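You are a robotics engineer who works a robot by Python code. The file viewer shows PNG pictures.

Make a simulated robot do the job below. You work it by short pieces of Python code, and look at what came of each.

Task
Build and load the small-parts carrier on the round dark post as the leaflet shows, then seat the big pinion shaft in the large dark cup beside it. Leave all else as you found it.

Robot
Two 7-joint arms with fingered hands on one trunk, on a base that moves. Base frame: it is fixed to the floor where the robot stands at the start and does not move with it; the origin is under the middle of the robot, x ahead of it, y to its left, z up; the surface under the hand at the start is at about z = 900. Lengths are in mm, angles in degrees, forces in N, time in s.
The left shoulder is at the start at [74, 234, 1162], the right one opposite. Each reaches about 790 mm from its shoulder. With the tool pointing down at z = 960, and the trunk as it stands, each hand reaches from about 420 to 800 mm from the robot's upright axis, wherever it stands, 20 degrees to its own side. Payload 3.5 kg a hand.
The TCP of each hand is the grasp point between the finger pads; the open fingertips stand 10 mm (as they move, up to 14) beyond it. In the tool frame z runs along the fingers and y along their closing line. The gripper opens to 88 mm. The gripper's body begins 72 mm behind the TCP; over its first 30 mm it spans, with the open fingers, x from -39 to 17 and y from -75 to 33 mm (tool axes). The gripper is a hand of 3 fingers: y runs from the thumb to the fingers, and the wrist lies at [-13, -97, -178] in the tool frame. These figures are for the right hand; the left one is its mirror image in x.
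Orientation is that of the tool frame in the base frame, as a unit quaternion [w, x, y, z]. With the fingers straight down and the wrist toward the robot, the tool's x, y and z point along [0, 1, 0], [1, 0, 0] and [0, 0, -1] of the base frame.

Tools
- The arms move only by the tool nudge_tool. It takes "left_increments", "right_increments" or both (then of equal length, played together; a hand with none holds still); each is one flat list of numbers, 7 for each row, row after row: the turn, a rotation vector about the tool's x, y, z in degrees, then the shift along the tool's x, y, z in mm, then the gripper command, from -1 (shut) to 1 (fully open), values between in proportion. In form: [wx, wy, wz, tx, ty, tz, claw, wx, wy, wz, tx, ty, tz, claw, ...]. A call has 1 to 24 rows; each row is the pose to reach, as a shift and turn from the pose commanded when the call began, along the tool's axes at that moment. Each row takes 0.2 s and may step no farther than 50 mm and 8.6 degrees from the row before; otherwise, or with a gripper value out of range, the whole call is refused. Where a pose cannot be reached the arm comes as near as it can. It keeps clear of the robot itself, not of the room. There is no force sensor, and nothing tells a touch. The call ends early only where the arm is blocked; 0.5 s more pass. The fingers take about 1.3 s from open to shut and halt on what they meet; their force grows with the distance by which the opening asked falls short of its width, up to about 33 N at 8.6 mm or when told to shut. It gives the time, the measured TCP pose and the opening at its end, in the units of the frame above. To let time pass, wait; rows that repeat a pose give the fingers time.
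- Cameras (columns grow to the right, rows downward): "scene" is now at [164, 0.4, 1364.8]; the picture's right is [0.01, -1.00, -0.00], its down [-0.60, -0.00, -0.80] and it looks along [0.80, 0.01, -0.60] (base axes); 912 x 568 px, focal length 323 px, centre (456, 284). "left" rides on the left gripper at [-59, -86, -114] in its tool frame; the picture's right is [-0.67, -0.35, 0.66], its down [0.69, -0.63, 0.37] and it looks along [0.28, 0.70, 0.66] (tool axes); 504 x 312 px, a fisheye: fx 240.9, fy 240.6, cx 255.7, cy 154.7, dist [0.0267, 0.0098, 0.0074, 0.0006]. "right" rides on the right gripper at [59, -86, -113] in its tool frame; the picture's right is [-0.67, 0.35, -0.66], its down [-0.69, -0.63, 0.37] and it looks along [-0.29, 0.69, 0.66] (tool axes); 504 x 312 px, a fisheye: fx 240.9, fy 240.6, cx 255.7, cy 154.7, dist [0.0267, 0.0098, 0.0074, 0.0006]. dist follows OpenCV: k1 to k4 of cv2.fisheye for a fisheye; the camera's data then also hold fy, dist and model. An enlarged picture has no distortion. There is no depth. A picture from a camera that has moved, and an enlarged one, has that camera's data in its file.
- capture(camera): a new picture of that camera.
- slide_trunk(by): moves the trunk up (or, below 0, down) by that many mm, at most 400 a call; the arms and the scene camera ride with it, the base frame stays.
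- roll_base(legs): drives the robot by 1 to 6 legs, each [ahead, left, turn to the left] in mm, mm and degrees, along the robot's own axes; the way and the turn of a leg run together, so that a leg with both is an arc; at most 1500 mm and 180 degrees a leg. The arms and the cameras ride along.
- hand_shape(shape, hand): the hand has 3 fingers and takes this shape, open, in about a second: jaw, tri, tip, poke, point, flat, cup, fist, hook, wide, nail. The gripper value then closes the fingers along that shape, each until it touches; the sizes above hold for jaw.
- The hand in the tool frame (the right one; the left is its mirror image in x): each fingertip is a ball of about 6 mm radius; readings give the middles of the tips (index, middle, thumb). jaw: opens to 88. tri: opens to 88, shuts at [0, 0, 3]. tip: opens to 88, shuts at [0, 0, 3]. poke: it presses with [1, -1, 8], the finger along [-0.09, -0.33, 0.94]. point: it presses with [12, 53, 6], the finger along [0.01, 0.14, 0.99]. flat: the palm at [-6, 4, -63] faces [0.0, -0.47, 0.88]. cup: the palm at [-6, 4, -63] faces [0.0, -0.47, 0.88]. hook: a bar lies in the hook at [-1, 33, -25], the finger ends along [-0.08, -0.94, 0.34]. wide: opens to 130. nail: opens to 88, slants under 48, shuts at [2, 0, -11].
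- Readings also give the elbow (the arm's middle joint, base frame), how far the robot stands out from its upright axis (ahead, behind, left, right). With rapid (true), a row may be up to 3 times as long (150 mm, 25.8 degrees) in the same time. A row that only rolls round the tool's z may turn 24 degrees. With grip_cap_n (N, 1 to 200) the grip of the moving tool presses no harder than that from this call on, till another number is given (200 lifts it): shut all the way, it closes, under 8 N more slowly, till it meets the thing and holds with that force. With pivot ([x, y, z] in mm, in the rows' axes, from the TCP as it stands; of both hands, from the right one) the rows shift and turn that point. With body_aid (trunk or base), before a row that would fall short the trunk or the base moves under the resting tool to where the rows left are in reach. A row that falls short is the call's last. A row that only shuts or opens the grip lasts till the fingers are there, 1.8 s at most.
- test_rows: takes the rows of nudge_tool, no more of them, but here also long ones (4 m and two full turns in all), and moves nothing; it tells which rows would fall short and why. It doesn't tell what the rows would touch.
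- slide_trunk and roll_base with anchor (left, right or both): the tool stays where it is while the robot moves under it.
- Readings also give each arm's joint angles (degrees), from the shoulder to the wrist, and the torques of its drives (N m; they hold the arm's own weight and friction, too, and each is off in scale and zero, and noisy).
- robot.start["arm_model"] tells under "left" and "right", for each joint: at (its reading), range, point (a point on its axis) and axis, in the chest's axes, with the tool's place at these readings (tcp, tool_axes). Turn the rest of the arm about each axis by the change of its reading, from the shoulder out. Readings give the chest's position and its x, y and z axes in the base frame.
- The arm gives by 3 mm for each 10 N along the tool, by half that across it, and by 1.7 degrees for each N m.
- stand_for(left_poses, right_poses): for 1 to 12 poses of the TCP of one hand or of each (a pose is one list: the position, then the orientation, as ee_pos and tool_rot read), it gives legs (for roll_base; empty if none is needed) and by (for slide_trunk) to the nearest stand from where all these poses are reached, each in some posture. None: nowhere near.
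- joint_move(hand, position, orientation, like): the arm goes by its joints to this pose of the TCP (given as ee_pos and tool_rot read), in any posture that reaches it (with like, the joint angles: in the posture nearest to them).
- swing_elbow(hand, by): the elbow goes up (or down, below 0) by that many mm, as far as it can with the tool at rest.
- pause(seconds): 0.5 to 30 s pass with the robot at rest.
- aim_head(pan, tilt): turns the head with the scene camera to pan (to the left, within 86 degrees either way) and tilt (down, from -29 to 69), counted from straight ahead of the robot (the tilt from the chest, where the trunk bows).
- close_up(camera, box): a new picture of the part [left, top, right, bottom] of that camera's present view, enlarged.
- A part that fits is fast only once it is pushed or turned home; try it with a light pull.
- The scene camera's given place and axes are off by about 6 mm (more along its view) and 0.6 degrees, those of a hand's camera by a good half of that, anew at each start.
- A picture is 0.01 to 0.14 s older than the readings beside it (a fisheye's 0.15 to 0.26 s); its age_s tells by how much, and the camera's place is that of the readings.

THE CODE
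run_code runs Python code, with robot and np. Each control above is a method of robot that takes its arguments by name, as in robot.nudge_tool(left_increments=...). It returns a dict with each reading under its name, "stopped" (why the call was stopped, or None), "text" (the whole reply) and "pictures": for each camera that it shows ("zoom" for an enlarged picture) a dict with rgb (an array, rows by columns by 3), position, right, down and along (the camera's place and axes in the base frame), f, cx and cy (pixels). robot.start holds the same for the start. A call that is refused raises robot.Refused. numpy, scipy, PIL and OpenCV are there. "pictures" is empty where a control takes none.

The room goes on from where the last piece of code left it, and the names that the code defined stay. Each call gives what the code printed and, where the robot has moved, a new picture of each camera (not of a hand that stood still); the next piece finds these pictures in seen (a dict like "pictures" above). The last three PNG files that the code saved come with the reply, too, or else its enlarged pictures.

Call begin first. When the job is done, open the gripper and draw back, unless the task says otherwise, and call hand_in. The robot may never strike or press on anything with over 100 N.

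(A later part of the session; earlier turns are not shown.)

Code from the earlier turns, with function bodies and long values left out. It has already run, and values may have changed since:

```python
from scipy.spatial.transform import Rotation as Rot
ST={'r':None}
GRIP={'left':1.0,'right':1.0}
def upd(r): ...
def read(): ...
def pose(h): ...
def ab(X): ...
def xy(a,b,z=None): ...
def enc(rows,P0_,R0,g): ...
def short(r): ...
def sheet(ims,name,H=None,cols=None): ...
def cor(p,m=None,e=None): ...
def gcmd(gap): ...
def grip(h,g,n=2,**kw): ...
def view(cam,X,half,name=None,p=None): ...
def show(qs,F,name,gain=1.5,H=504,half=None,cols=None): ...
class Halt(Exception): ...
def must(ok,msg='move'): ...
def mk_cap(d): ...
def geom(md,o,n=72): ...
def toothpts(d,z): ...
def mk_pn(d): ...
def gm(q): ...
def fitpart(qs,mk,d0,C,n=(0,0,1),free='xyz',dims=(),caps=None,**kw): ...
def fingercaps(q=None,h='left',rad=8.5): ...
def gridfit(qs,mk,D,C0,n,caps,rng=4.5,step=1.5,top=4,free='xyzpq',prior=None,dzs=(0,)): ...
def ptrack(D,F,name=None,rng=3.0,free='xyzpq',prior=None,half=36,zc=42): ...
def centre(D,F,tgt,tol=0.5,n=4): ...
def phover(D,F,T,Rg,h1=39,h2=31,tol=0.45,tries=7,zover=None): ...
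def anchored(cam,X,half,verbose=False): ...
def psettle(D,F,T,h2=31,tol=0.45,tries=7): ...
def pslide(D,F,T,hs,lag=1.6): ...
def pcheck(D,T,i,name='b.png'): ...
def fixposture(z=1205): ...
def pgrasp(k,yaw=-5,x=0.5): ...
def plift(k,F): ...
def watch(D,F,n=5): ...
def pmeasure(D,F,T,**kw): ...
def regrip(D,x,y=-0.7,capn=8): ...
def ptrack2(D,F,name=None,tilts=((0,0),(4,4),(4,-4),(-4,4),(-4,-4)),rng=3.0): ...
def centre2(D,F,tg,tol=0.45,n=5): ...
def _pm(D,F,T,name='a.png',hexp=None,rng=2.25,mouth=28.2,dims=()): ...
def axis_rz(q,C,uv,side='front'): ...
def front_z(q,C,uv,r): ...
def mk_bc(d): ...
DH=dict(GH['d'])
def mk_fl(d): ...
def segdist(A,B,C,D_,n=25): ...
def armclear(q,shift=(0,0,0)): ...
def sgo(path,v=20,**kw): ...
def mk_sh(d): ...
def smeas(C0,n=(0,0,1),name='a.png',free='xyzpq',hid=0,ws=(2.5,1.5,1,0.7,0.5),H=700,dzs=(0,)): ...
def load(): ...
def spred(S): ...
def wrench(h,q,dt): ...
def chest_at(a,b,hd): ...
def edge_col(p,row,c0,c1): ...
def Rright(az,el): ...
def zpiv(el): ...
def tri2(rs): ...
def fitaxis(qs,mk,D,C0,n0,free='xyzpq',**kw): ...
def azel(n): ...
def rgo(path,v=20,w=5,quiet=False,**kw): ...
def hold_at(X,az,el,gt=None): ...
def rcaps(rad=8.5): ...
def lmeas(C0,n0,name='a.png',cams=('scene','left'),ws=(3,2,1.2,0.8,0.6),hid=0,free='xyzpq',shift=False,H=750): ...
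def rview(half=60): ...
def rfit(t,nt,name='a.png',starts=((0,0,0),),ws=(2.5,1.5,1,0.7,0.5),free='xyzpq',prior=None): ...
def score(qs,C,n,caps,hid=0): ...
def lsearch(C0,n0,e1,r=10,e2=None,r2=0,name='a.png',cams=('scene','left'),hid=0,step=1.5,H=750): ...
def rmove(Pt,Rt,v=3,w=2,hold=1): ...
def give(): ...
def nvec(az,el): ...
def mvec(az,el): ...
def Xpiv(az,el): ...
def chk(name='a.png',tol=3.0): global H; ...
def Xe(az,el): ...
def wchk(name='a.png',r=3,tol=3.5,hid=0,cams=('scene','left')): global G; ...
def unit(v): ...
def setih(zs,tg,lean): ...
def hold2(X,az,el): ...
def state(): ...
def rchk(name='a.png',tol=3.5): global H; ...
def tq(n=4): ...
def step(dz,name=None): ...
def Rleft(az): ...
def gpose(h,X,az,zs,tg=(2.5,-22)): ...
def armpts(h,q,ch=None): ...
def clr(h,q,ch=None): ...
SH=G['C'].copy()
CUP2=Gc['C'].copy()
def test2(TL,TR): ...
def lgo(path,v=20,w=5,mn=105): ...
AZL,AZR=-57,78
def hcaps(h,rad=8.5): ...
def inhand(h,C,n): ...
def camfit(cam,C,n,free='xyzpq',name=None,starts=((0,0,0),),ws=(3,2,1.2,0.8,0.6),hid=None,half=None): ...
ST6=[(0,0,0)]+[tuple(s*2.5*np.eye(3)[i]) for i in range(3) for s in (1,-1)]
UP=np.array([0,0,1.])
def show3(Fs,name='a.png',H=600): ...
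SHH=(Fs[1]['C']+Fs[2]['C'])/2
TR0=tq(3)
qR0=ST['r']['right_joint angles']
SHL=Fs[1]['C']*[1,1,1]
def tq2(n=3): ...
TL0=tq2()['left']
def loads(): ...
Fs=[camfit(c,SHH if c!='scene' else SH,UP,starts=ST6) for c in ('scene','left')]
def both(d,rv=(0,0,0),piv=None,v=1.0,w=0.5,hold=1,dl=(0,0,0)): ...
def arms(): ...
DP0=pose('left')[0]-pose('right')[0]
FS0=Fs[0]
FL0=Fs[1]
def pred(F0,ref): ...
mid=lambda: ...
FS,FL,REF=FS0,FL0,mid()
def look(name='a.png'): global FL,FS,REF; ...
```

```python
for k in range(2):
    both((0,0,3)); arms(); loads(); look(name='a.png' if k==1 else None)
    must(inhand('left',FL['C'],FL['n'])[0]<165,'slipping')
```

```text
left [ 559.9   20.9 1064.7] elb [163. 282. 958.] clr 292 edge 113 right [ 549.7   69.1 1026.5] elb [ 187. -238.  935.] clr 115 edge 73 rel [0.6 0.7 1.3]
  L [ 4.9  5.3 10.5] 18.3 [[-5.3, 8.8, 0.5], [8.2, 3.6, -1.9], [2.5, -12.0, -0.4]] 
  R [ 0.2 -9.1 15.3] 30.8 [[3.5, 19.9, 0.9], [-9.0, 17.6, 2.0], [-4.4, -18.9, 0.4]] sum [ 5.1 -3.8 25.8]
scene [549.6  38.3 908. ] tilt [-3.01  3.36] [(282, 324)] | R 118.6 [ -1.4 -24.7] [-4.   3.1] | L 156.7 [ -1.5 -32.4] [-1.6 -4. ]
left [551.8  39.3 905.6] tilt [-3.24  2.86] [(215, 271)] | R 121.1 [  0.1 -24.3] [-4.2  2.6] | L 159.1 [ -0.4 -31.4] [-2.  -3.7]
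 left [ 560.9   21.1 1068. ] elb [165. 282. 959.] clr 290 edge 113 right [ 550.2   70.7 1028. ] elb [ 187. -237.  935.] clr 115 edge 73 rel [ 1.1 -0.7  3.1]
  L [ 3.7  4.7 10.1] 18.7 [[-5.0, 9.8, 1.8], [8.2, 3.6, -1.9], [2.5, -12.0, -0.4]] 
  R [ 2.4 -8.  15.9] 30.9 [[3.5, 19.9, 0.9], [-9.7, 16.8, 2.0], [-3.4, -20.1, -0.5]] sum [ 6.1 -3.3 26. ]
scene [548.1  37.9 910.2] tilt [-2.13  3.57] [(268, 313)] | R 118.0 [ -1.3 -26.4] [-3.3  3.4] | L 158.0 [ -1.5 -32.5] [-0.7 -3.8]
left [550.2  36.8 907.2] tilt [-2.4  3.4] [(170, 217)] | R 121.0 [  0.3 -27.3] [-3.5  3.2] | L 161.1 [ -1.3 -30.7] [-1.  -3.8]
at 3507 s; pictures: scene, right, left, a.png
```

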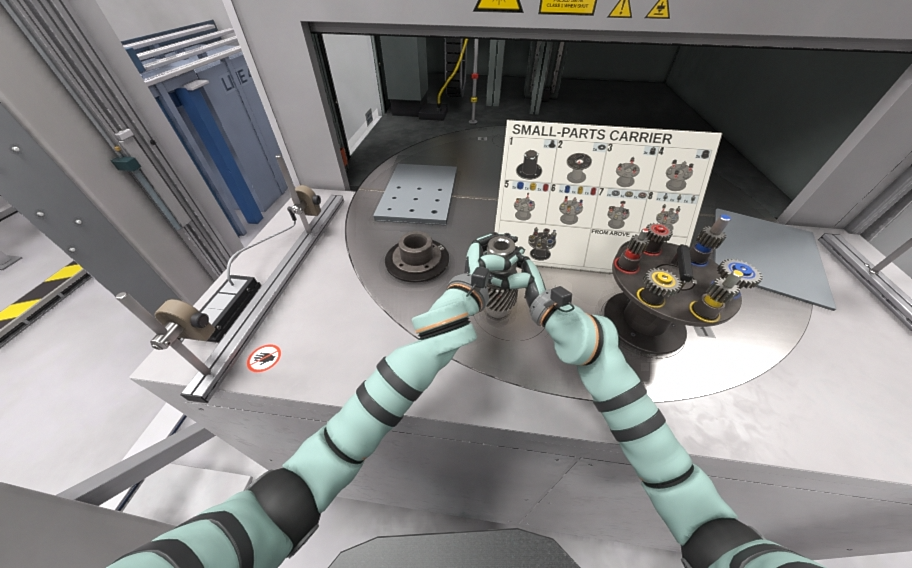

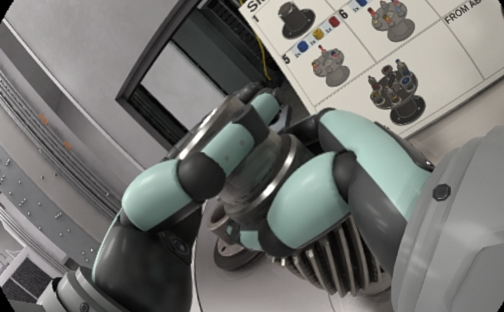

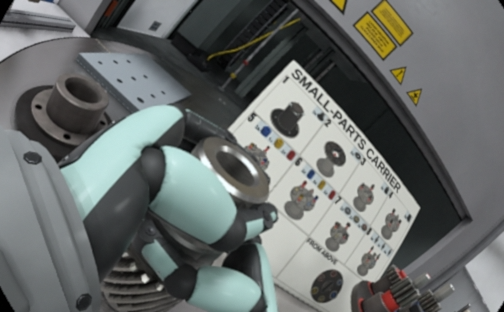

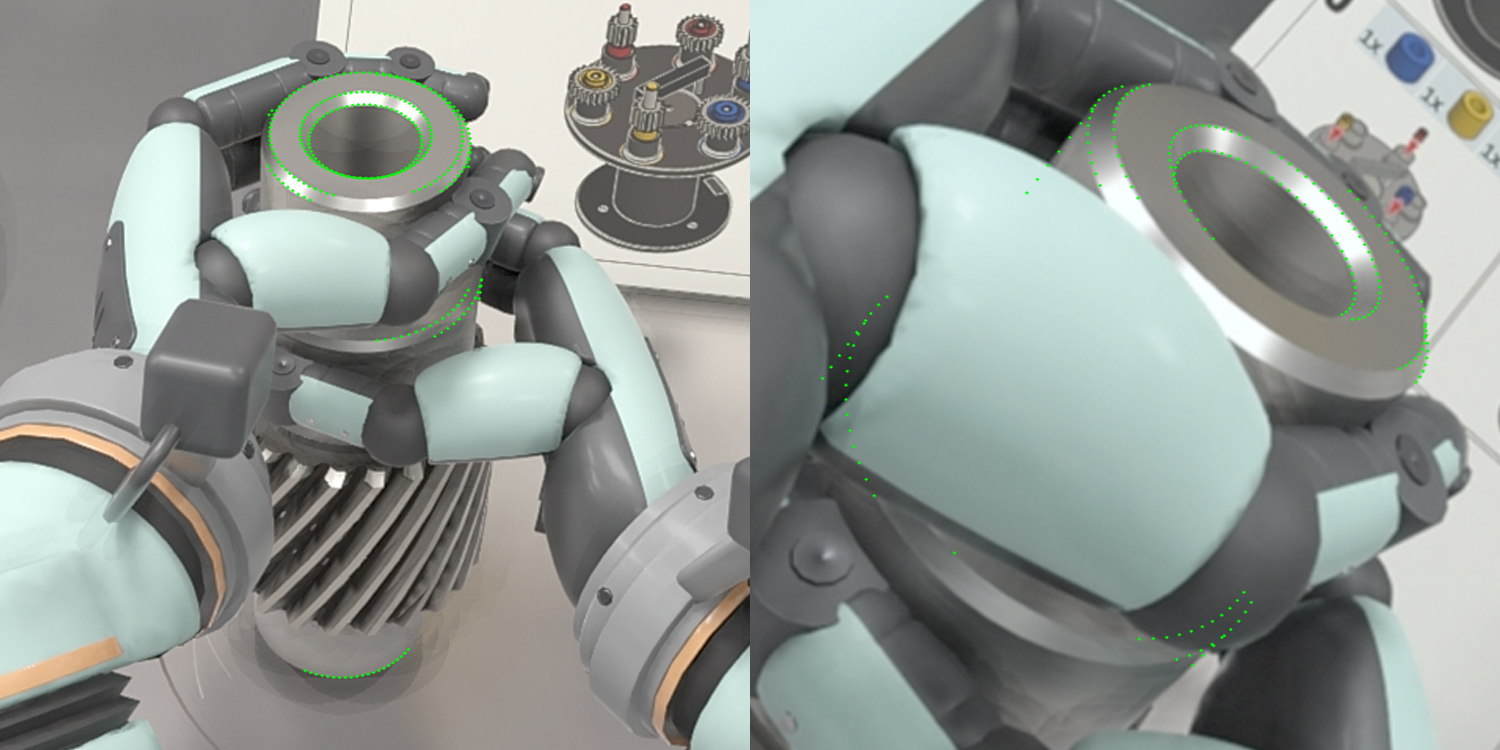

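```python
def navg(): return unit(FS['n']+FL['n'])
def true_up(k=1.0,zs=60):
    global FS,FL,REF
    n=navg(); rv=np.cross(n,UP)*k; piv=FS['C']+n*zs; both((0,0,0),np.degrees(rv),piv,w=0.4)
    Z=Rot.from_rotvec(rv).as_matrix()
    FS=dict(FS,C=piv+Z@(FS['C']-piv),n=Z@FS['n']); FL=dict(FL,C=piv+Z@(FL['C']-piv),n=Z@FL['n']); REF=mid()
true_up(); DP0=pose('left')[0]-pose('right')[0]; arms(); loads(); look(None)
upd(robot.swing_elbow(hand='right',by=25)); read(); arms(); look(None)
upd(robot.pause(seconds=8)); look(); loads()
```

```text
left [ 563.3   13.9 1065.5] elb [176. 285. 965.] clr 282 edge 117 right [ 550.6   65.1 1029.8] elb [ 185. -238.  933.] clr 112 edge 71 rel [0. 0. 0.]
  L [ 2.6  4.8 10.2] 18.7 [[-3.1, 10.1, 0.3], [9.4, 2.2, -3.2], [1.2, -12.7, -0.9]] 
  R [ 2.8 -6.9 16.9] 31.0 [[3.5, 19.9, 0.9], [-9.7, 16.8, 2.0], [-3.4, -20.1, -0.5]] sum [ 5.4 -2.1 27.1]
scene [545.1  36.7 910.1] tilt [0.06 1.92] [(255, 282)] | R 117.9 [ -0.1 -24.8] [-3.2  5.2] | L 157.9 [ -0.4 -33.3] [ 0.4 -5.1]
left [547.1  37.  907.8] tilt [-0.14  1.8 ] [(216, 290)] | R 120.2 [  1.3 -24.4] [-3.4  5.1] | L 160.1 [  0.8 -32.6] [ 0.1 -5.1]
 left [ 563.1   14.2 1065.6] elb [177. 284. 965.] clr 282 edge 117 right [ 550.1   65.5 1029.4] elb [ 206. -274.  953.] clr 112 edge 78 rel [ 0.3 -0.   0.5]
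scene [548.9  34.7 909.3] tilt [-1.55  2.69] [(250, 283)] | R 118.8 [  0.9 -25.6] [-5.3  5.7] | L 158.5 [ -0.4 -33.5] [-0.5 -6.4]
left [550.2  35.2 905.9] tilt [-1.67  2.44] [(186, 267)] | R 122.1 [  1.8 -25.4] [-5.4  5.4] | L 161.8 [  0.2 -33. ] [-0.8 -6.3]
scene [546.3  38.2 909.3] tilt [-0.38  1.28] [(234, 265)] | R 118.0 [  0.2 -25.1] [-3.4  4.7] | L 159.6 [  0.3 -32.4] [-0.5 -4.7]
left [547.5  38.5 908.2] tilt [-0.55  1.06] [(221, 288)] | R 119.1 [  1.  -25.1] [-3.6  4.5] | L 160.7 [  0.8 -31.8] [-0.8 -4.7]
  L [3.3 4.9 9.5] 18.7 [[-3.2, 9.7, 1.3], [9.4, 2.2, -3.2], [3.1, -11.9, -0.6]] 
  R [ 6.2 -8.7 17.9] 31.1 [[3.5, 19.9, 0.9], [-9.7, 16.8, 2.0], [-3.9, -19.5, -0.3]] sum [ 9.5 -3.8 27.4]
at 3522 s; pictures: scene, right, left, a.png
```

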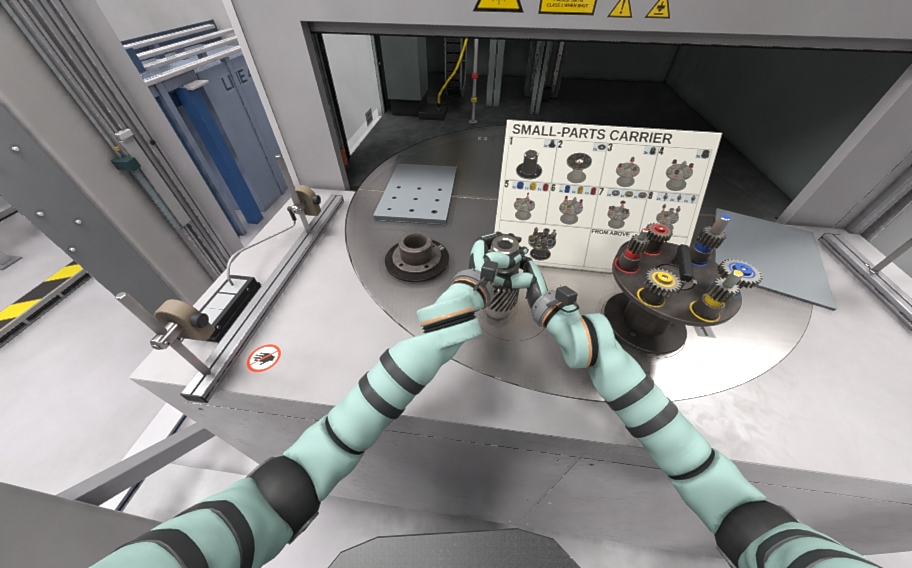

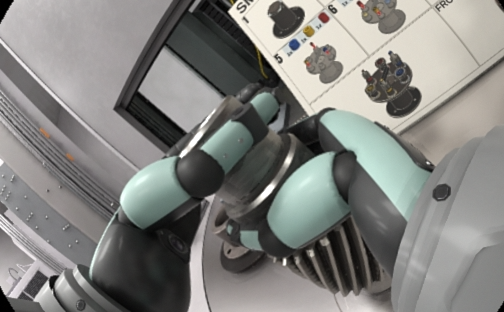

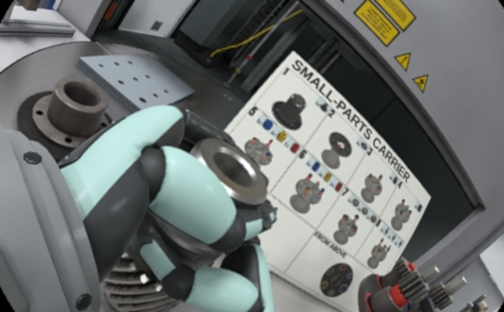

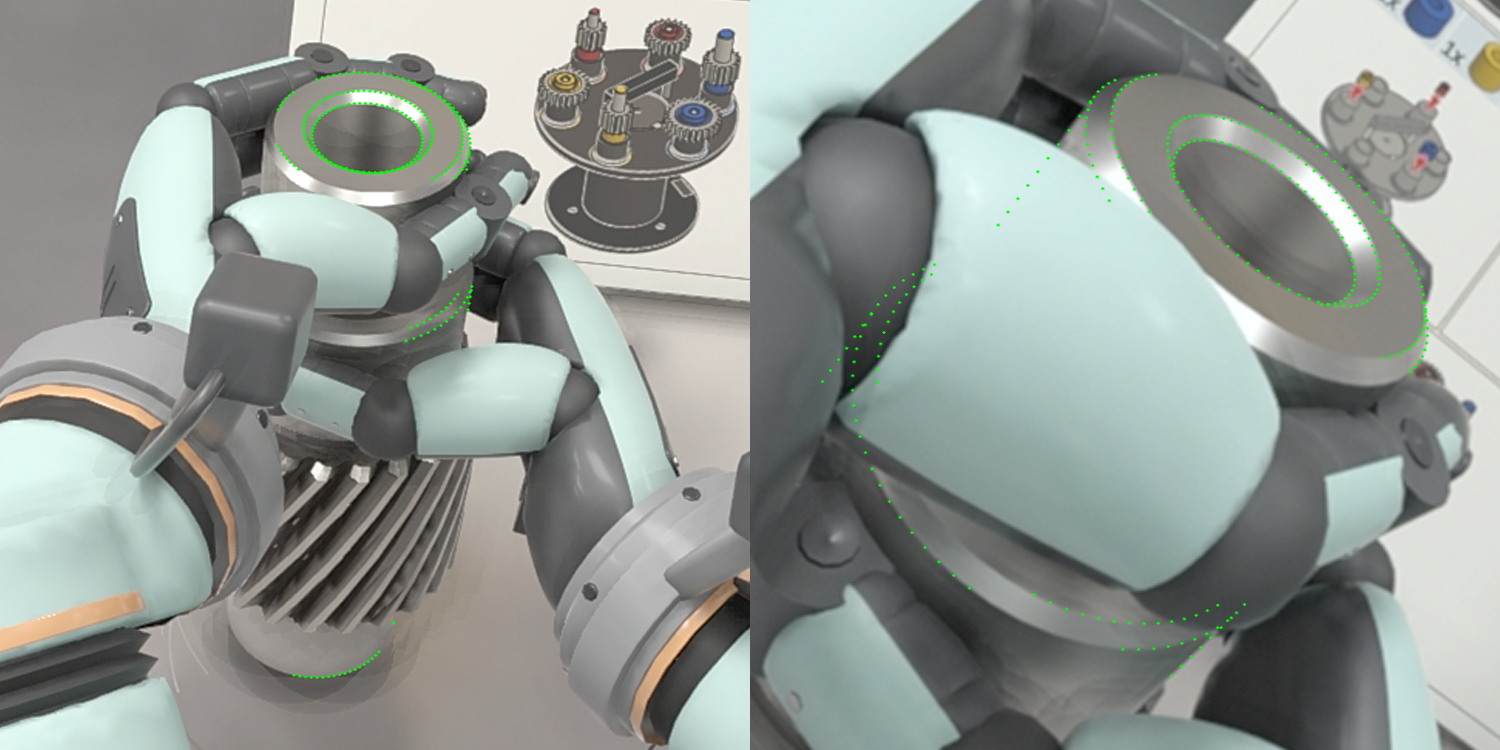

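```python
def guard():
    zl=inhand('left',FL['C'],FL['n'])[0]; zr=inhand('right',FS['C'],FS['n'])[0]; must(zl<165.5 and zr<123,'slipping'); must(np.abs(navg()[:2]).max()<0.09,'tilted')
both((0,0,3)); 
u=unit(np.r_[CUP2[:2]-FS['C'][:2],0])
for k in range(5):
    both(u*21,v=1.5); arms(); look(name='a.png' if k==4 else None); guard()
loads()
```

```text
left [ 575.3   32.7 1068.5] elb [183. 298. 969.] clr 267 edge 117 right [ 563.7   84.  1033.3] elb [ 204. -233.  940.] clr 120 edge 71 rel [-1.  -0.1 -0.5]
scene [561.1  52.6 912.7] tilt [-1.87  2.58] [(259, 289)] | R 119.2 [ -1.  -26.8] [-5.6  5.6] | L 157.9 [ -1.6 -33.3] [-0.9 -6.5]
left [562.9  52.8 910.6] tilt [-2.06  2.46] [(204, 271)] | R 121.3 [  0.4 -26.6] [-5.7  5.4] | L 160.0 [ -0.7 -32.5] [-1.2 -6.5]
 left [ 586.7   50.3 1068.5] elb [189. 311. 974.] clr 253 edge 116 right [ 574.7  101.3 1032.1] elb [ 212. -210.  940.] clr 127 edge 67
Traceback (most recent call last):
  File "code263", line 6, in <module>
    both(u*21,v=1.5); arms(); look(name='a.png' if k==4 else None); guard()
                      ~~~~^^
  File "code260", line 15, in arms
    if not(c>(120 if h=='left' else 75) and e>68): print(s); must(False,'clearance')
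                                                             ~~~~^^^^^^^^^^^^^^^^^^^
  File "code72", line 7, in must
    if not ok: raise Halt(msg)
               ^^^^^^^^^^^^^^^
Halt: clearance
at 3531 s; pictures: scene, right, left, 4488_zoom.png, 4490_zoom.png
```

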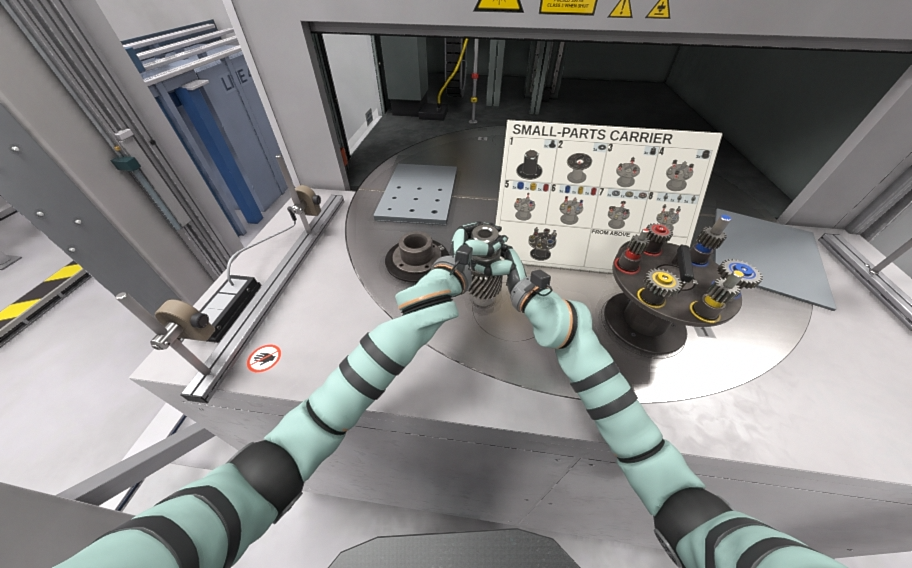

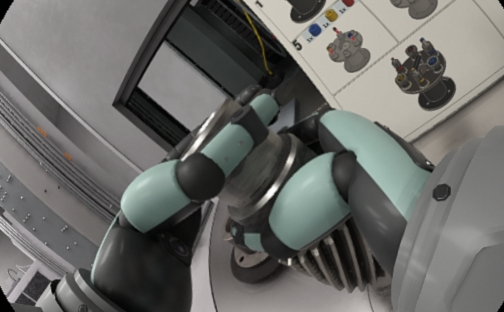

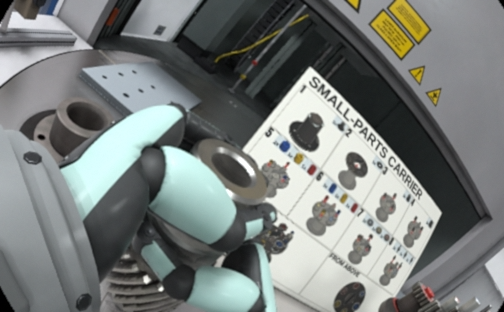

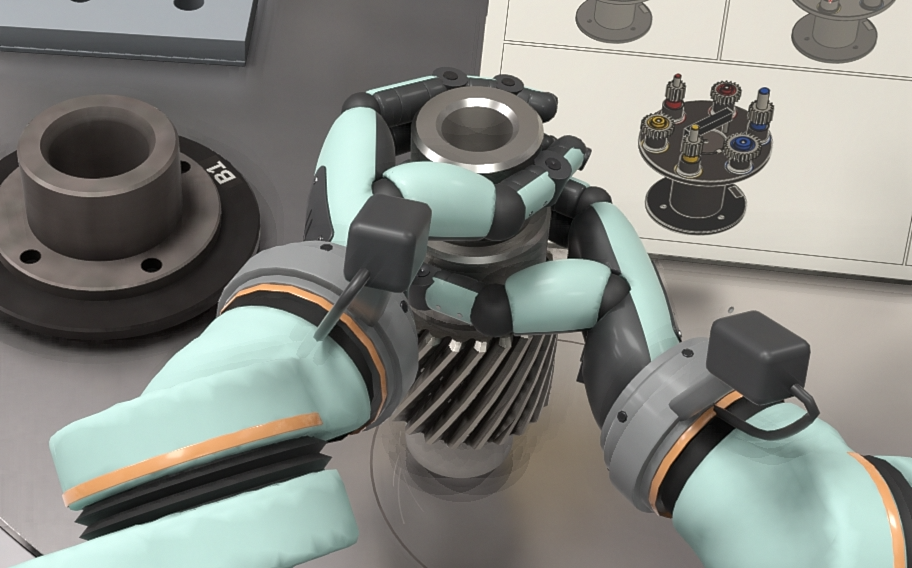

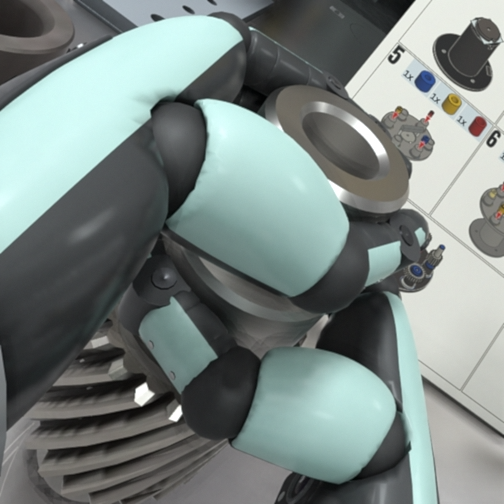

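```python
look(None); guard()
for k in range(3):
    both((0,0,21),v=1.5); arms(); look(name='a.png' if k==2 else None); guard()
loads()
```

```text
scene [573.3  69.2 911.9] tilt [-1.82  2.84] [(256, 287)] | R 118.9 [  0.2 -26.8] [-5.6  5.8] | L 158.8 [ -1.  -32.6] [-0.8 -6.7]
left [574.6  69.3 909. ] tilt [-1.92  2.76] [(180, 242)] | R 121.7 [  1.2 -26.5] [-5.7  5.7] | L 161.6 [ -0.2 -32.1] [-0.9 -6.7]
 left [ 586.8   48.6 1088.5] elb [197. 311. 980.] clr 248 edge 124 right [ 574.3  100.3 1053.1] elb [ 217. -206.  941.] clr 127 edge 74 rel [-0.2 -0.4 -0.3]
scene [577.3  70.8 932. ] tilt [-3.43  2.23] [(166, 193)] | R 119.8 [  1.  -25.2] [-6.9  5. ] | L 159.2 [ -0.7 -34.2] [-2.7 -7.5]
left [574.2  67.3 927.6] tilt [-1.84  3.41] [(130, 188)] | R 124.1 [  1.2 -25.9] [-5.6  6.5] | L 163.5 [  0.3 -33.6] [-0.7 -7.7]
 left [ 586.3   48.2 1110.4] elb [213. 324. 994.] clr 229 edge 131 right [ 575.6  101.3 1075.3] elb [ 224. -201.  944.] clr 128 edge 79 rel [-2.  -1.9 -0.6]
scene [575.5  72.6 954.1] tilt [-2.78  1.46] [(151, 174)] | R 119.7 [ -0.7 -26.4] [-5.9  4.6] | L 158.7 [ -0.3 -34. ] [-2.7 -6.3]
left [575.1  70.4 951.1] tilt [-2.5  1.6] [(124, 178)] | R 122.5 [ -0.2 -28.2] [-5.7  4.8] | L 161.5 [ -1.  -32.4] [-2.4 -6.3]
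 left [ 586.5   48.5 1131.1] elb [ 220.  322. 1001.] clr 227 edge 135 right [ 575.6  101.3 1094.2] elb [ 231. -198.  947.] clr 128 edge 82 rel [-1.7 -1.6  1.2]
scene [576.2  72.1 973.9] tilt [-3.29  1.37] [(140, 162)] | R 118.9 [ -0.8 -27.1] [-6.4  4.2] | L 159.7 [ -1.8 -33.7] [-3.2 -6.7]
left [577.7  71.2 972.1] tilt [-3.49  1.26] [(144, 192)] | R 120.7 [  0.4 -28. ] [-6.6  4.1] | L 161.5 [ -1.7 -32.3] [-3.4 -6.7]
  L [10.5  5.9 14.5] 16.7 [[-7.8, 7.0, -0.1], [7.8, 3.0, 0.4], [3.3, -12.0, -1.9]] 
  R [ 6.6 -2.6 17.4] 31.0 [[3.9, 18.4, 1.2], [-9.7, 16.8, 2.0], [-6.5, -18.1, -1.1]] sum [17.1  3.3 31.9]
at 3543 s; pictures: scene, right, left, a.png
```

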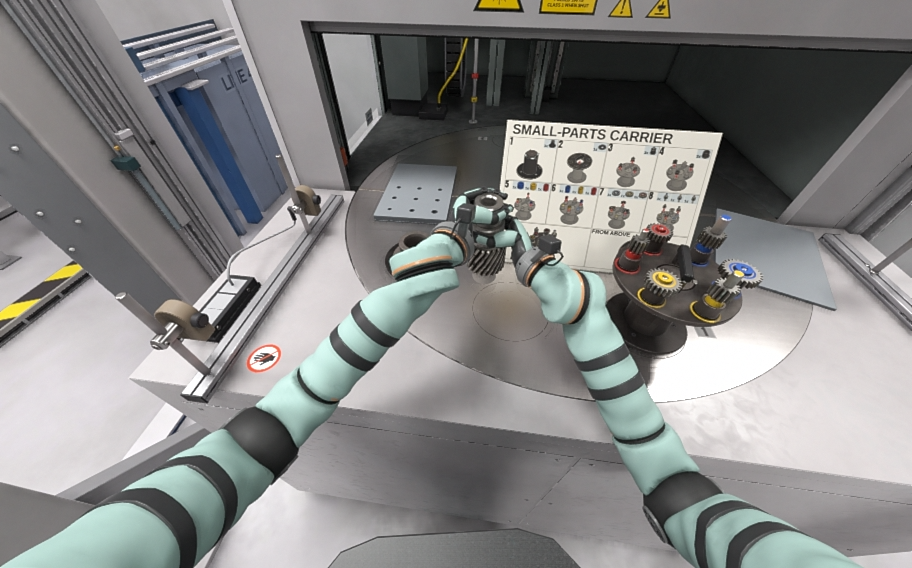

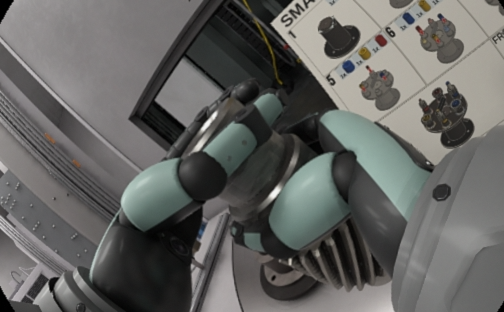

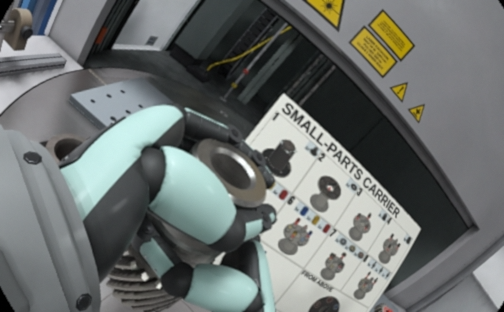

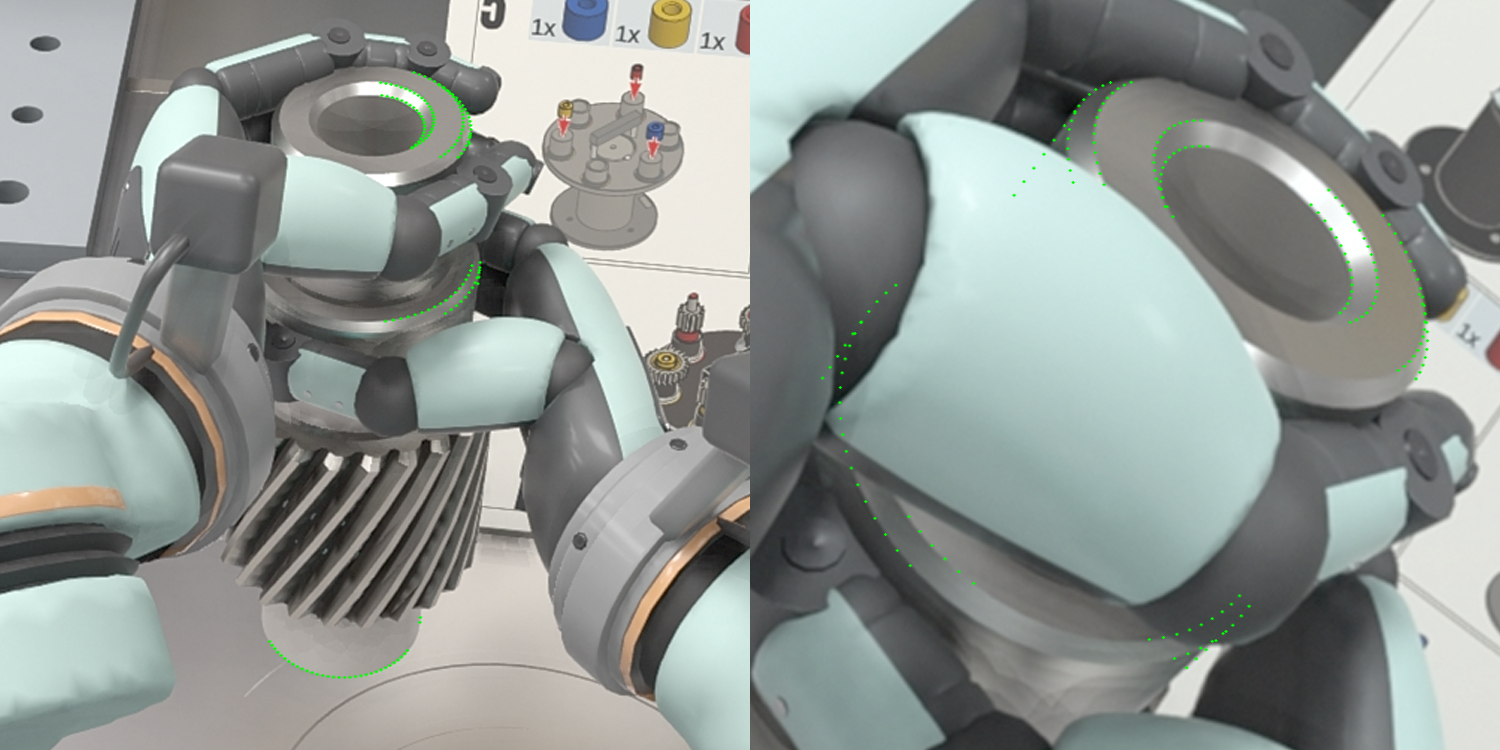

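```python
both((0,0,6),v=1,dl=xy(1.2,0,0)); upd(robot.swing_elbow(hand='right',by=35)); read(); arms(); look(None); guard()
for k in range(4):
    u=unit(np.r_[CUP2[:2]-FS['C'][:2],0]); both(u*24,v=1.5); arms(); look(name='a.png' if k==3 else None); guard(); must(FS['C'][2]>974,'low')
```

```text
left [ 585.7   48.8 1137.9] elb [ 223.  320. 1004.] clr 226 edge 136 right [ 575.   101.1 1102.4] elb [ 236. -203.  951.] clr 126 edge 83 rel [-2.  -1.1 -0.2]
scene [575.3  72.1 981.1] tilt [-2.75  1.41] [(139, 159)] | R 119.8 [ -0.2 -26.6] [-5.8  4.4] | L 159.1 [ -0.5 -32.8] [-2.8 -6.3]
left [578.1  72.  980.3] tilt [-3.11  1.47] [(141, 209)] | R 120.6 [  1.8 -26.2] [-6.2  4.4] | L 159.9 [  1.  -31.9] [-3.1 -6.6]
 left [ 599.    68.  1138.3] elb [ 228.  339. 1012.] clr 208 edge 139 right [ 588.8  120.7 1101.2] elb [ 248. -183.  957.] clr 136 edge 81 rel [-2.5 -1.5  1.4]
scene [588.8  92.9 980.2] tilt [-2.64  1.21] [(136, 149)] | R 119.6 [ -0.4 -25.9] [-5.6  4.2] | L 160.6 [  0.4 -33.4] [-2.8 -6.3]
left [588.2  91.2 978.8] tilt [-2.41  1.58] [(132, 203)] | R 120.9 [ -0.3 -26.9] [-5.5  4.6] | L 161.9 [  0.1 -32.9] [-2.4 -6.5]
 left [ 613.    90.1 1142.5] elb [ 233.  354. 1020.] clr 193 edge 143 right [ 601.   142.7 1096.5] elb [ 255. -162.  962.] clr 147 edge 81 rel [-0.8 -1.3 10.3]
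scene [596.5 112.  986.6] tilt [-5.83  2.34] [(85, 217)] | R 109.5 [ -9.8 -29. ] [-9.9  4.5] | L 159.8 [-12.  -41.7] [-3.6 -9.2]
left [622.5 113.9 983. ] tilt [-9.99  1.12] [(58, 166)] | R 113.3 [  7.3 -25.7] [-13.9   2.4] | L 164.4 [ -1.4 -33.2] [ -7.9 -10.5]
Traceback (most recent call last):
  File "code265", line 3, in <module>
    u=unit(np.r_[CUP2[:2]-FS['C'][:2],0]); both(u*24,v=1.5); arms(); look(name='a.png' if k==3 else None); guard(); must(FS['C'][2]>974,'low')
                                                                     ~~~~^^^^^^^^^^^^^^^^^^^^^^^^^^^^^^^^
  File "code260", line 27, in look
    must(a['inl'][0][0]>0.6*a['inl'][0][1] and b['inl'][0][0]>0.5*b['inl'][0][1],'poor fit'); FS,FL,REF=a,b,mid()
    ~~~~^^^^^^^^^^^^^^^^^^^^^^^^^^^^^^^^^^^^^^^^^^^^^^^^^^^^^^^^^^^^^^^^^^^^^^^^^^^^^^^^^^^^
  File "code72", line 7, in must
    if not ok: raise Halt(msg)
               ^^^^^^^^^^^^^^^
Halt: poor fit
at 3554 s; pictures: scene, right, left, 4538_zoom.png, 4543_zoom.png, 4545_zoom.png
```

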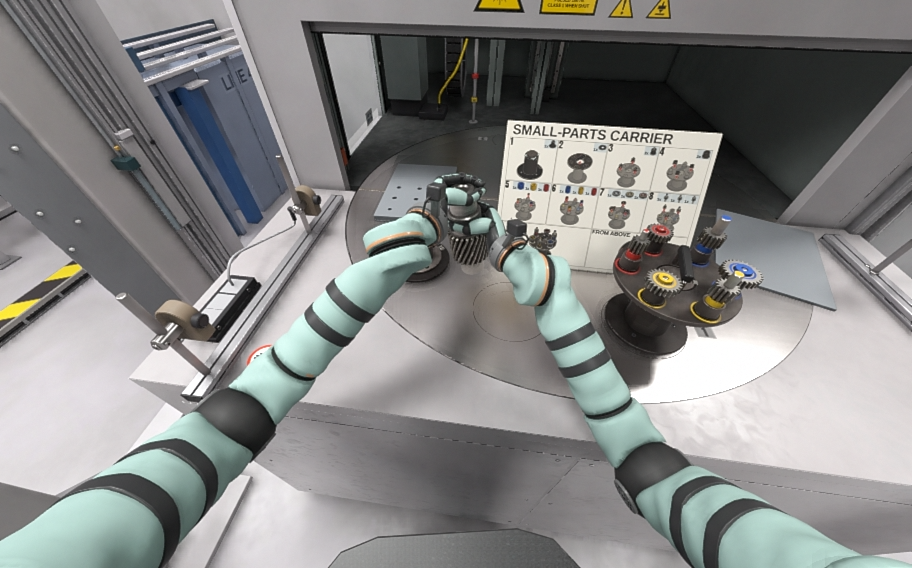

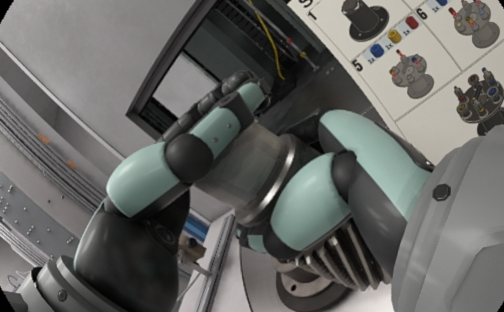

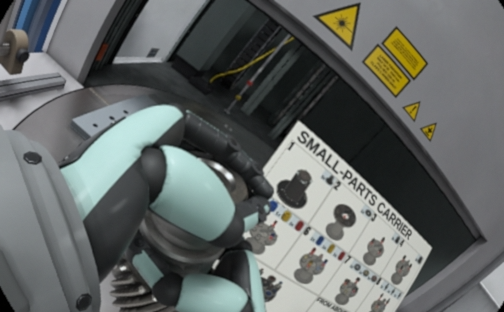

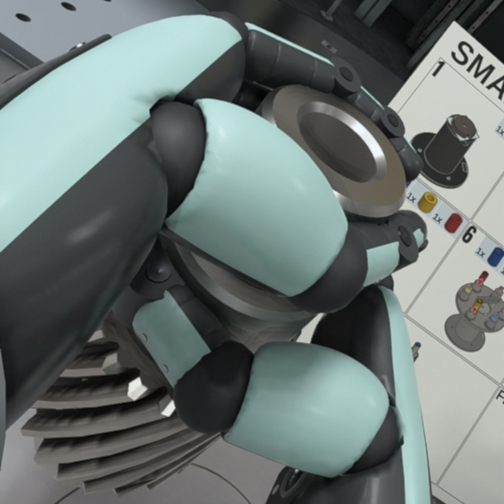

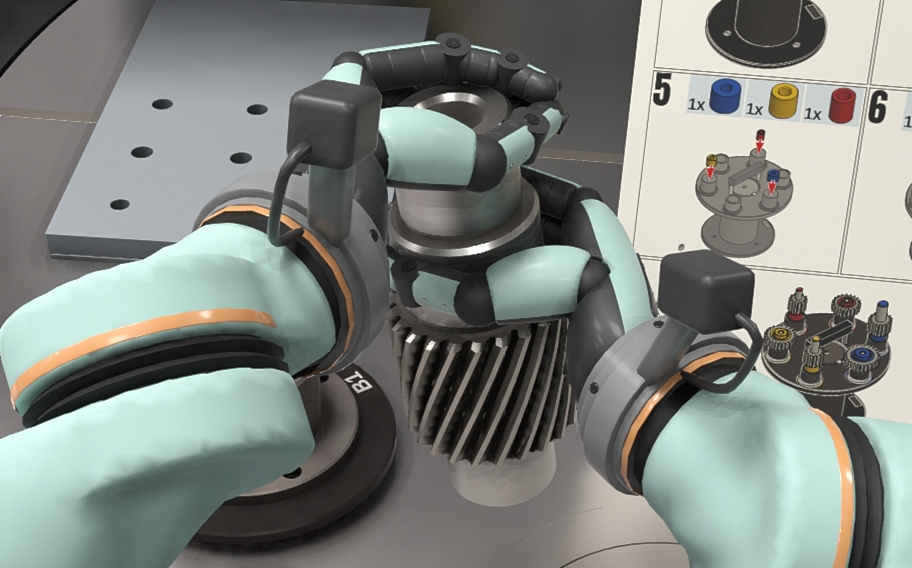

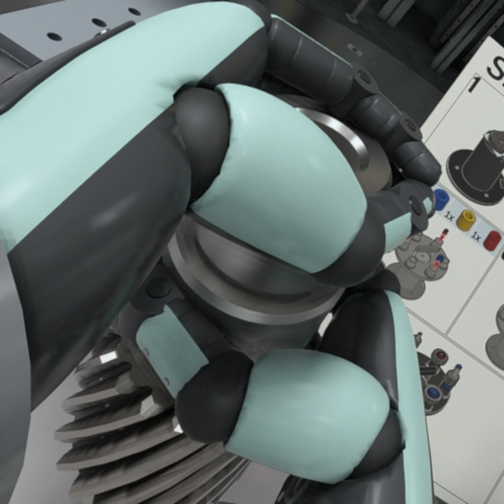

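```python
r=ST['r']; print(r['left_finger_gap'],r['left_fingertips'],r['right_finger_gap'],r['right_fingertips'])
both(xy(-14,-20,-54),v=2.7); r=ST['r']; print(r['left_finger_gap'],r['left_fingertips'],r['right_finger_gap'],r['right_fingertips'])
try: arms()
except Halt as e: print(e)
P,R=pose('right'); zz=[view('scene',P+[0,0,-35],120),view('right',P+R@np.array([15,2,-25.]),62)]; sheet(zz,'a.png',H=700)
```

```text
14.1 [[-4.6, -1.3, -2.6], [8.7, 3.3, -1.2], [2.8, -5.7, -2.0]] 30.0 [[3.9, 17.9, 0.7], [-7.9, 14.6, 0.9], [-9.4, -18.3, -1.4]]
13.0 [[-3.9, -3.1, -2.9], [10.9, 3.9, -0.9], [4.3, -4.8, -1.6]] 30.0 [[3.9, 17.9, 0.7], [-7.9, 14.6, 0.9], [-11.1, -16.1, -0.8]]
 left [ 597.6   68.1 1089. ] elb [208. 336. 991.] clr 221 edge 126 right [ 588.2  122.3 1043.5] elb [ 228. -190.  945.] clr 139 edge 70 rel [-3.2 -2.9  9.8]
at 3560 s; pictures: scene, right, left, a.png
```

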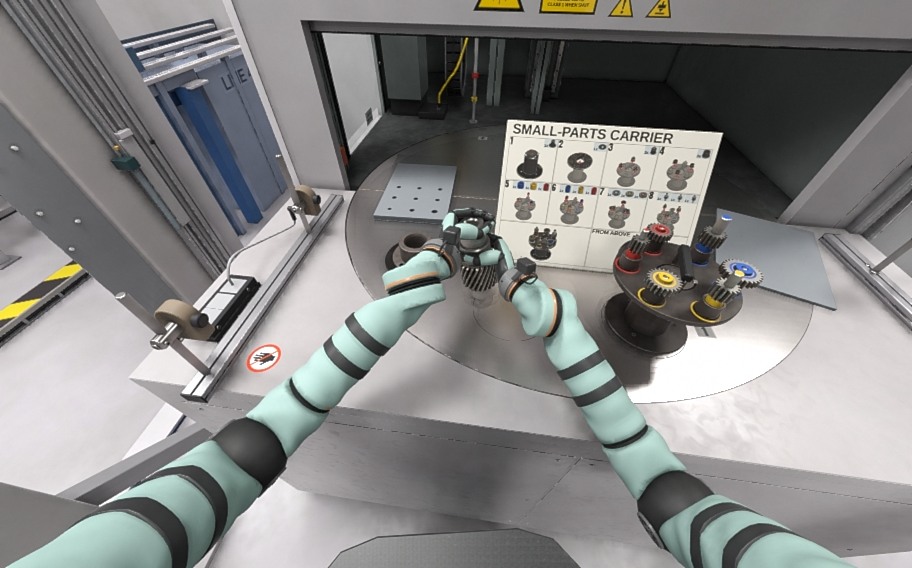

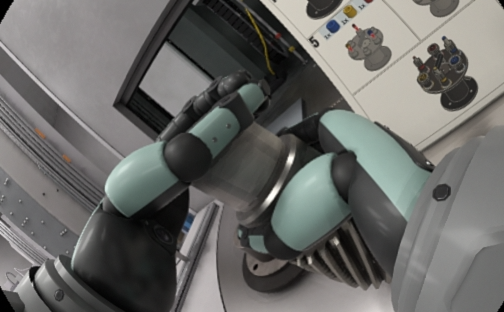

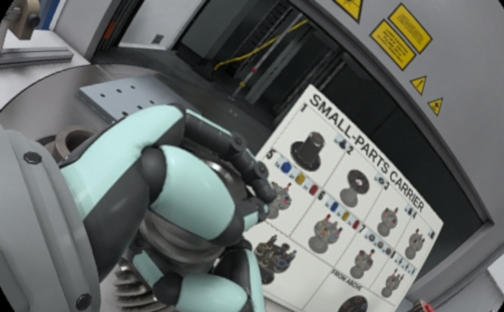

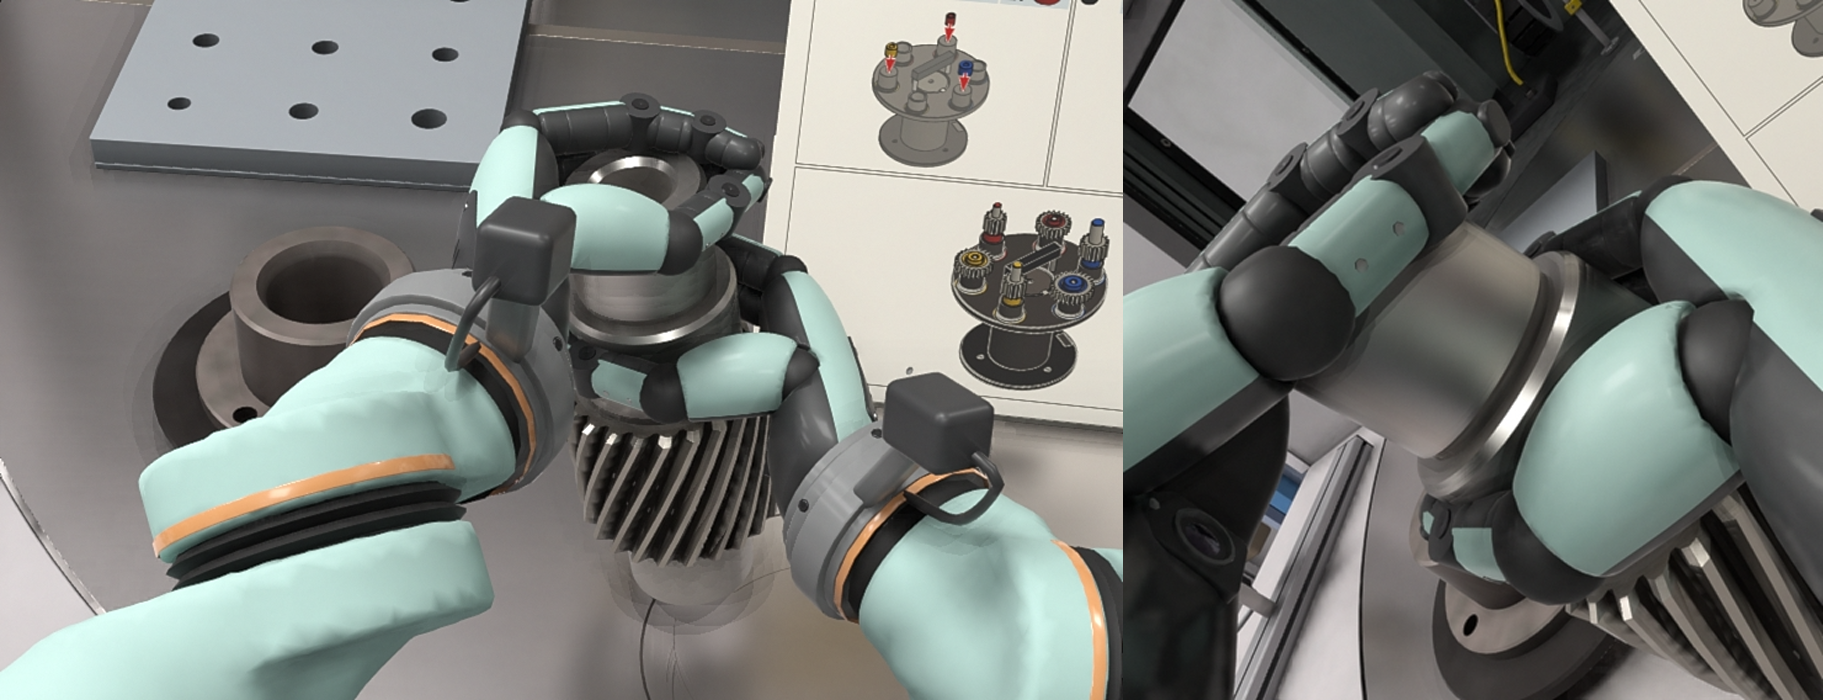

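```python
P,R=pose('right'); best=[]
qs=[cor(view('scene',P+[0,0,-35],110)),cor(view('right',P+R@np.array([15,2,-25.]),62))]; caps=hcaps('left',7)+hcaps('right',7)[:6]
def sfit(qs,cands,caps,hid=0,top=6,free='xyzpq'):
    sc=sorted([(score(qs,C,n,caps,hid),i) for i,(C,n) in enumerate(cands)],reverse=True)[:top]; out=[]
    for s,i in sc:
        try: out.append(fitaxis(qs,mk_sh,dict(DH,hid=hid),*cands[i],free=free,shift=len(qs)>1,ws=(2,1.3,0.9,0.7),caps=caps))
        except Exception as e: pass
    F=max(out,key=lambda F:sum(i[0] for i in F['inl']))
    print(ab(F['C']).round(1),'tilt',np.degrees(ab(F['n'])[:2]).round(2),F['inl'],'| R',*inhand('right',F['C'],F['n']),'| L',*inhand('left',F['C'],F['n'])); return F
cands=[]
for zs in (123,120,126):
  for y in (0,-2,2):
    for z in (-27,-29,-25):
      for ly in (-9,-7,-11,-13,-5):
        for lz in (5,3,7,9):
            nt=unit([1,np.radians(ly),np.radians(lz)]); cands.append((P+R@(np.array([0,y,z])-nt*zs),R@nt))
F=sfit(qs,cands,caps); show(qs,F,'a.png',H=750); loads()
```

```text
[603.8  88.  922.7] tilt [-8.58  3.89] [(61, 130), (51, 157)] | R 120.6 [  3.1 -26.1] [-13.    5.6] | L 171.3 [  0.7 -37.1] [ -5.4 -12.3]
  L [ 0.6 10.3  2.7] 13.7 [[-3.2, -4.3, -4.6], [10.9, 3.9, -0.9], [4.7, -5.6, -1.6]] 
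  R [10.8 -2.1 34.8] 30.0 [[3.9, 17.9, 0.7], [-7.9, 14.6, 0.9], [-10.9, -17.2, -2.2]] sum [11.4  8.2 37.5]
at 3561 s; pictures: scene, a.png
```

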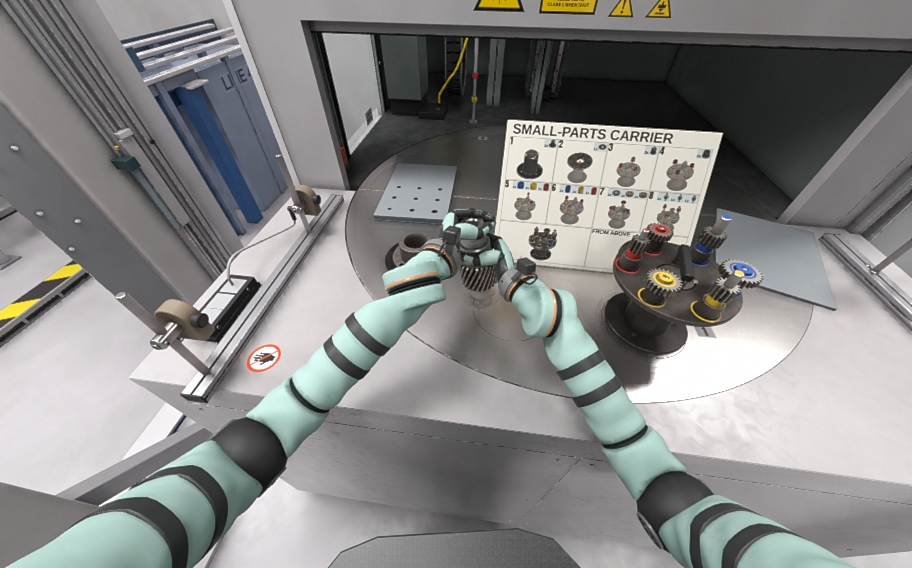

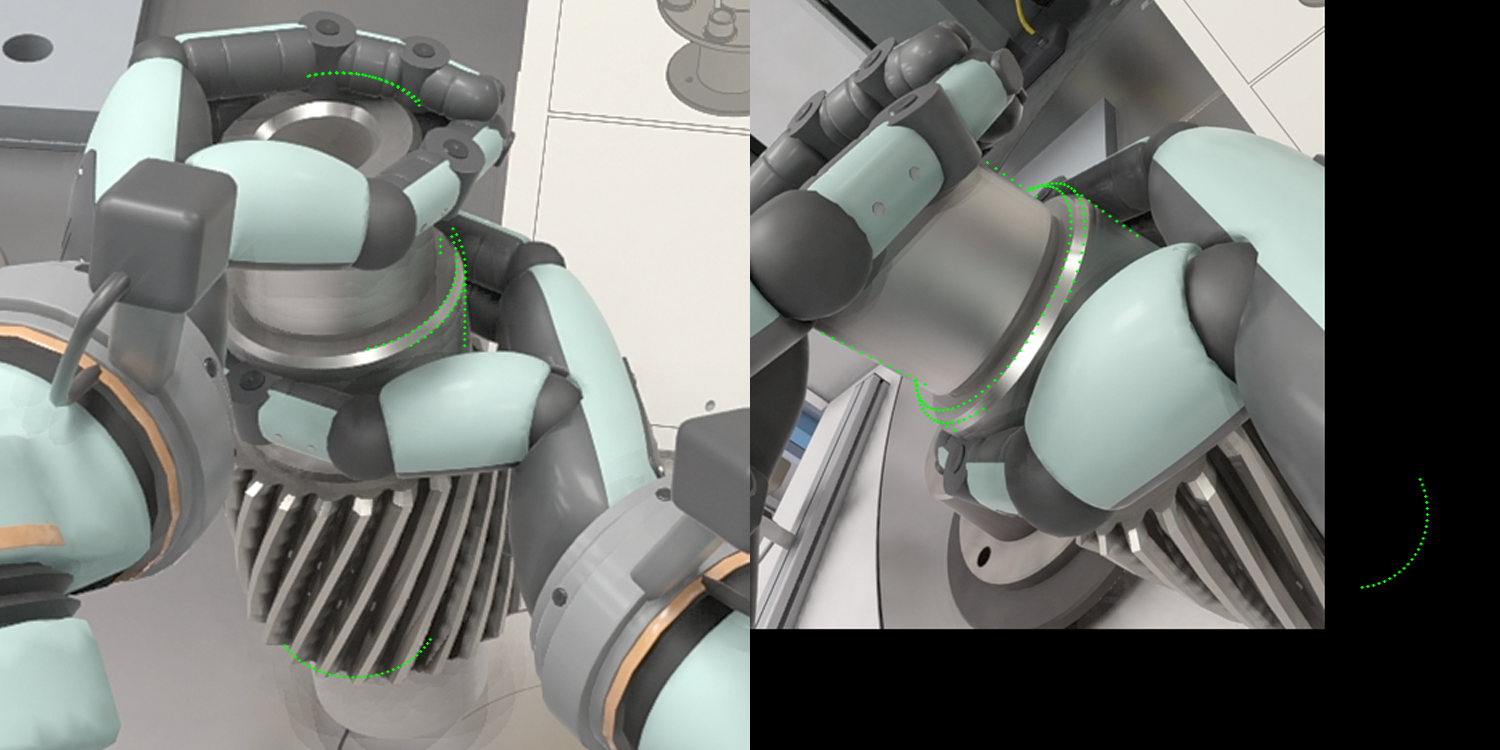

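```python
cands=[]
for zs in (123,121,125,127):
  for y in (0,-2,2):
    for z in (-27,-29,-25):
      for ly in (-7,-9,-5,-3):
        for lz in (9,7,11,13):
            nt=unit([1,np.radians(ly),np.radians(lz)]); cands.append((P+R@(np.array([0,y,z])-nt*zs),R@nt))
caps=[(a,b,r*0.7) for a,b,r in hcaps('left',7)+hcaps('right',7)[:6]]
for q in qs: q.pop('_pts',None)
F=sfit(qs,cands,caps); show(qs,F,'a.png',H=750)
```

```text
[583.8  73.5 919.9] tilt [-0.96  9.81] [(122, 171), (119, 183)] | R 123.4 [ -0.2 -28.6] [-6.6 13.4] | L 175.1 [  3.4 -39.4] [  4.6 -13. ]
at 3561 s; pictures: a.png
```

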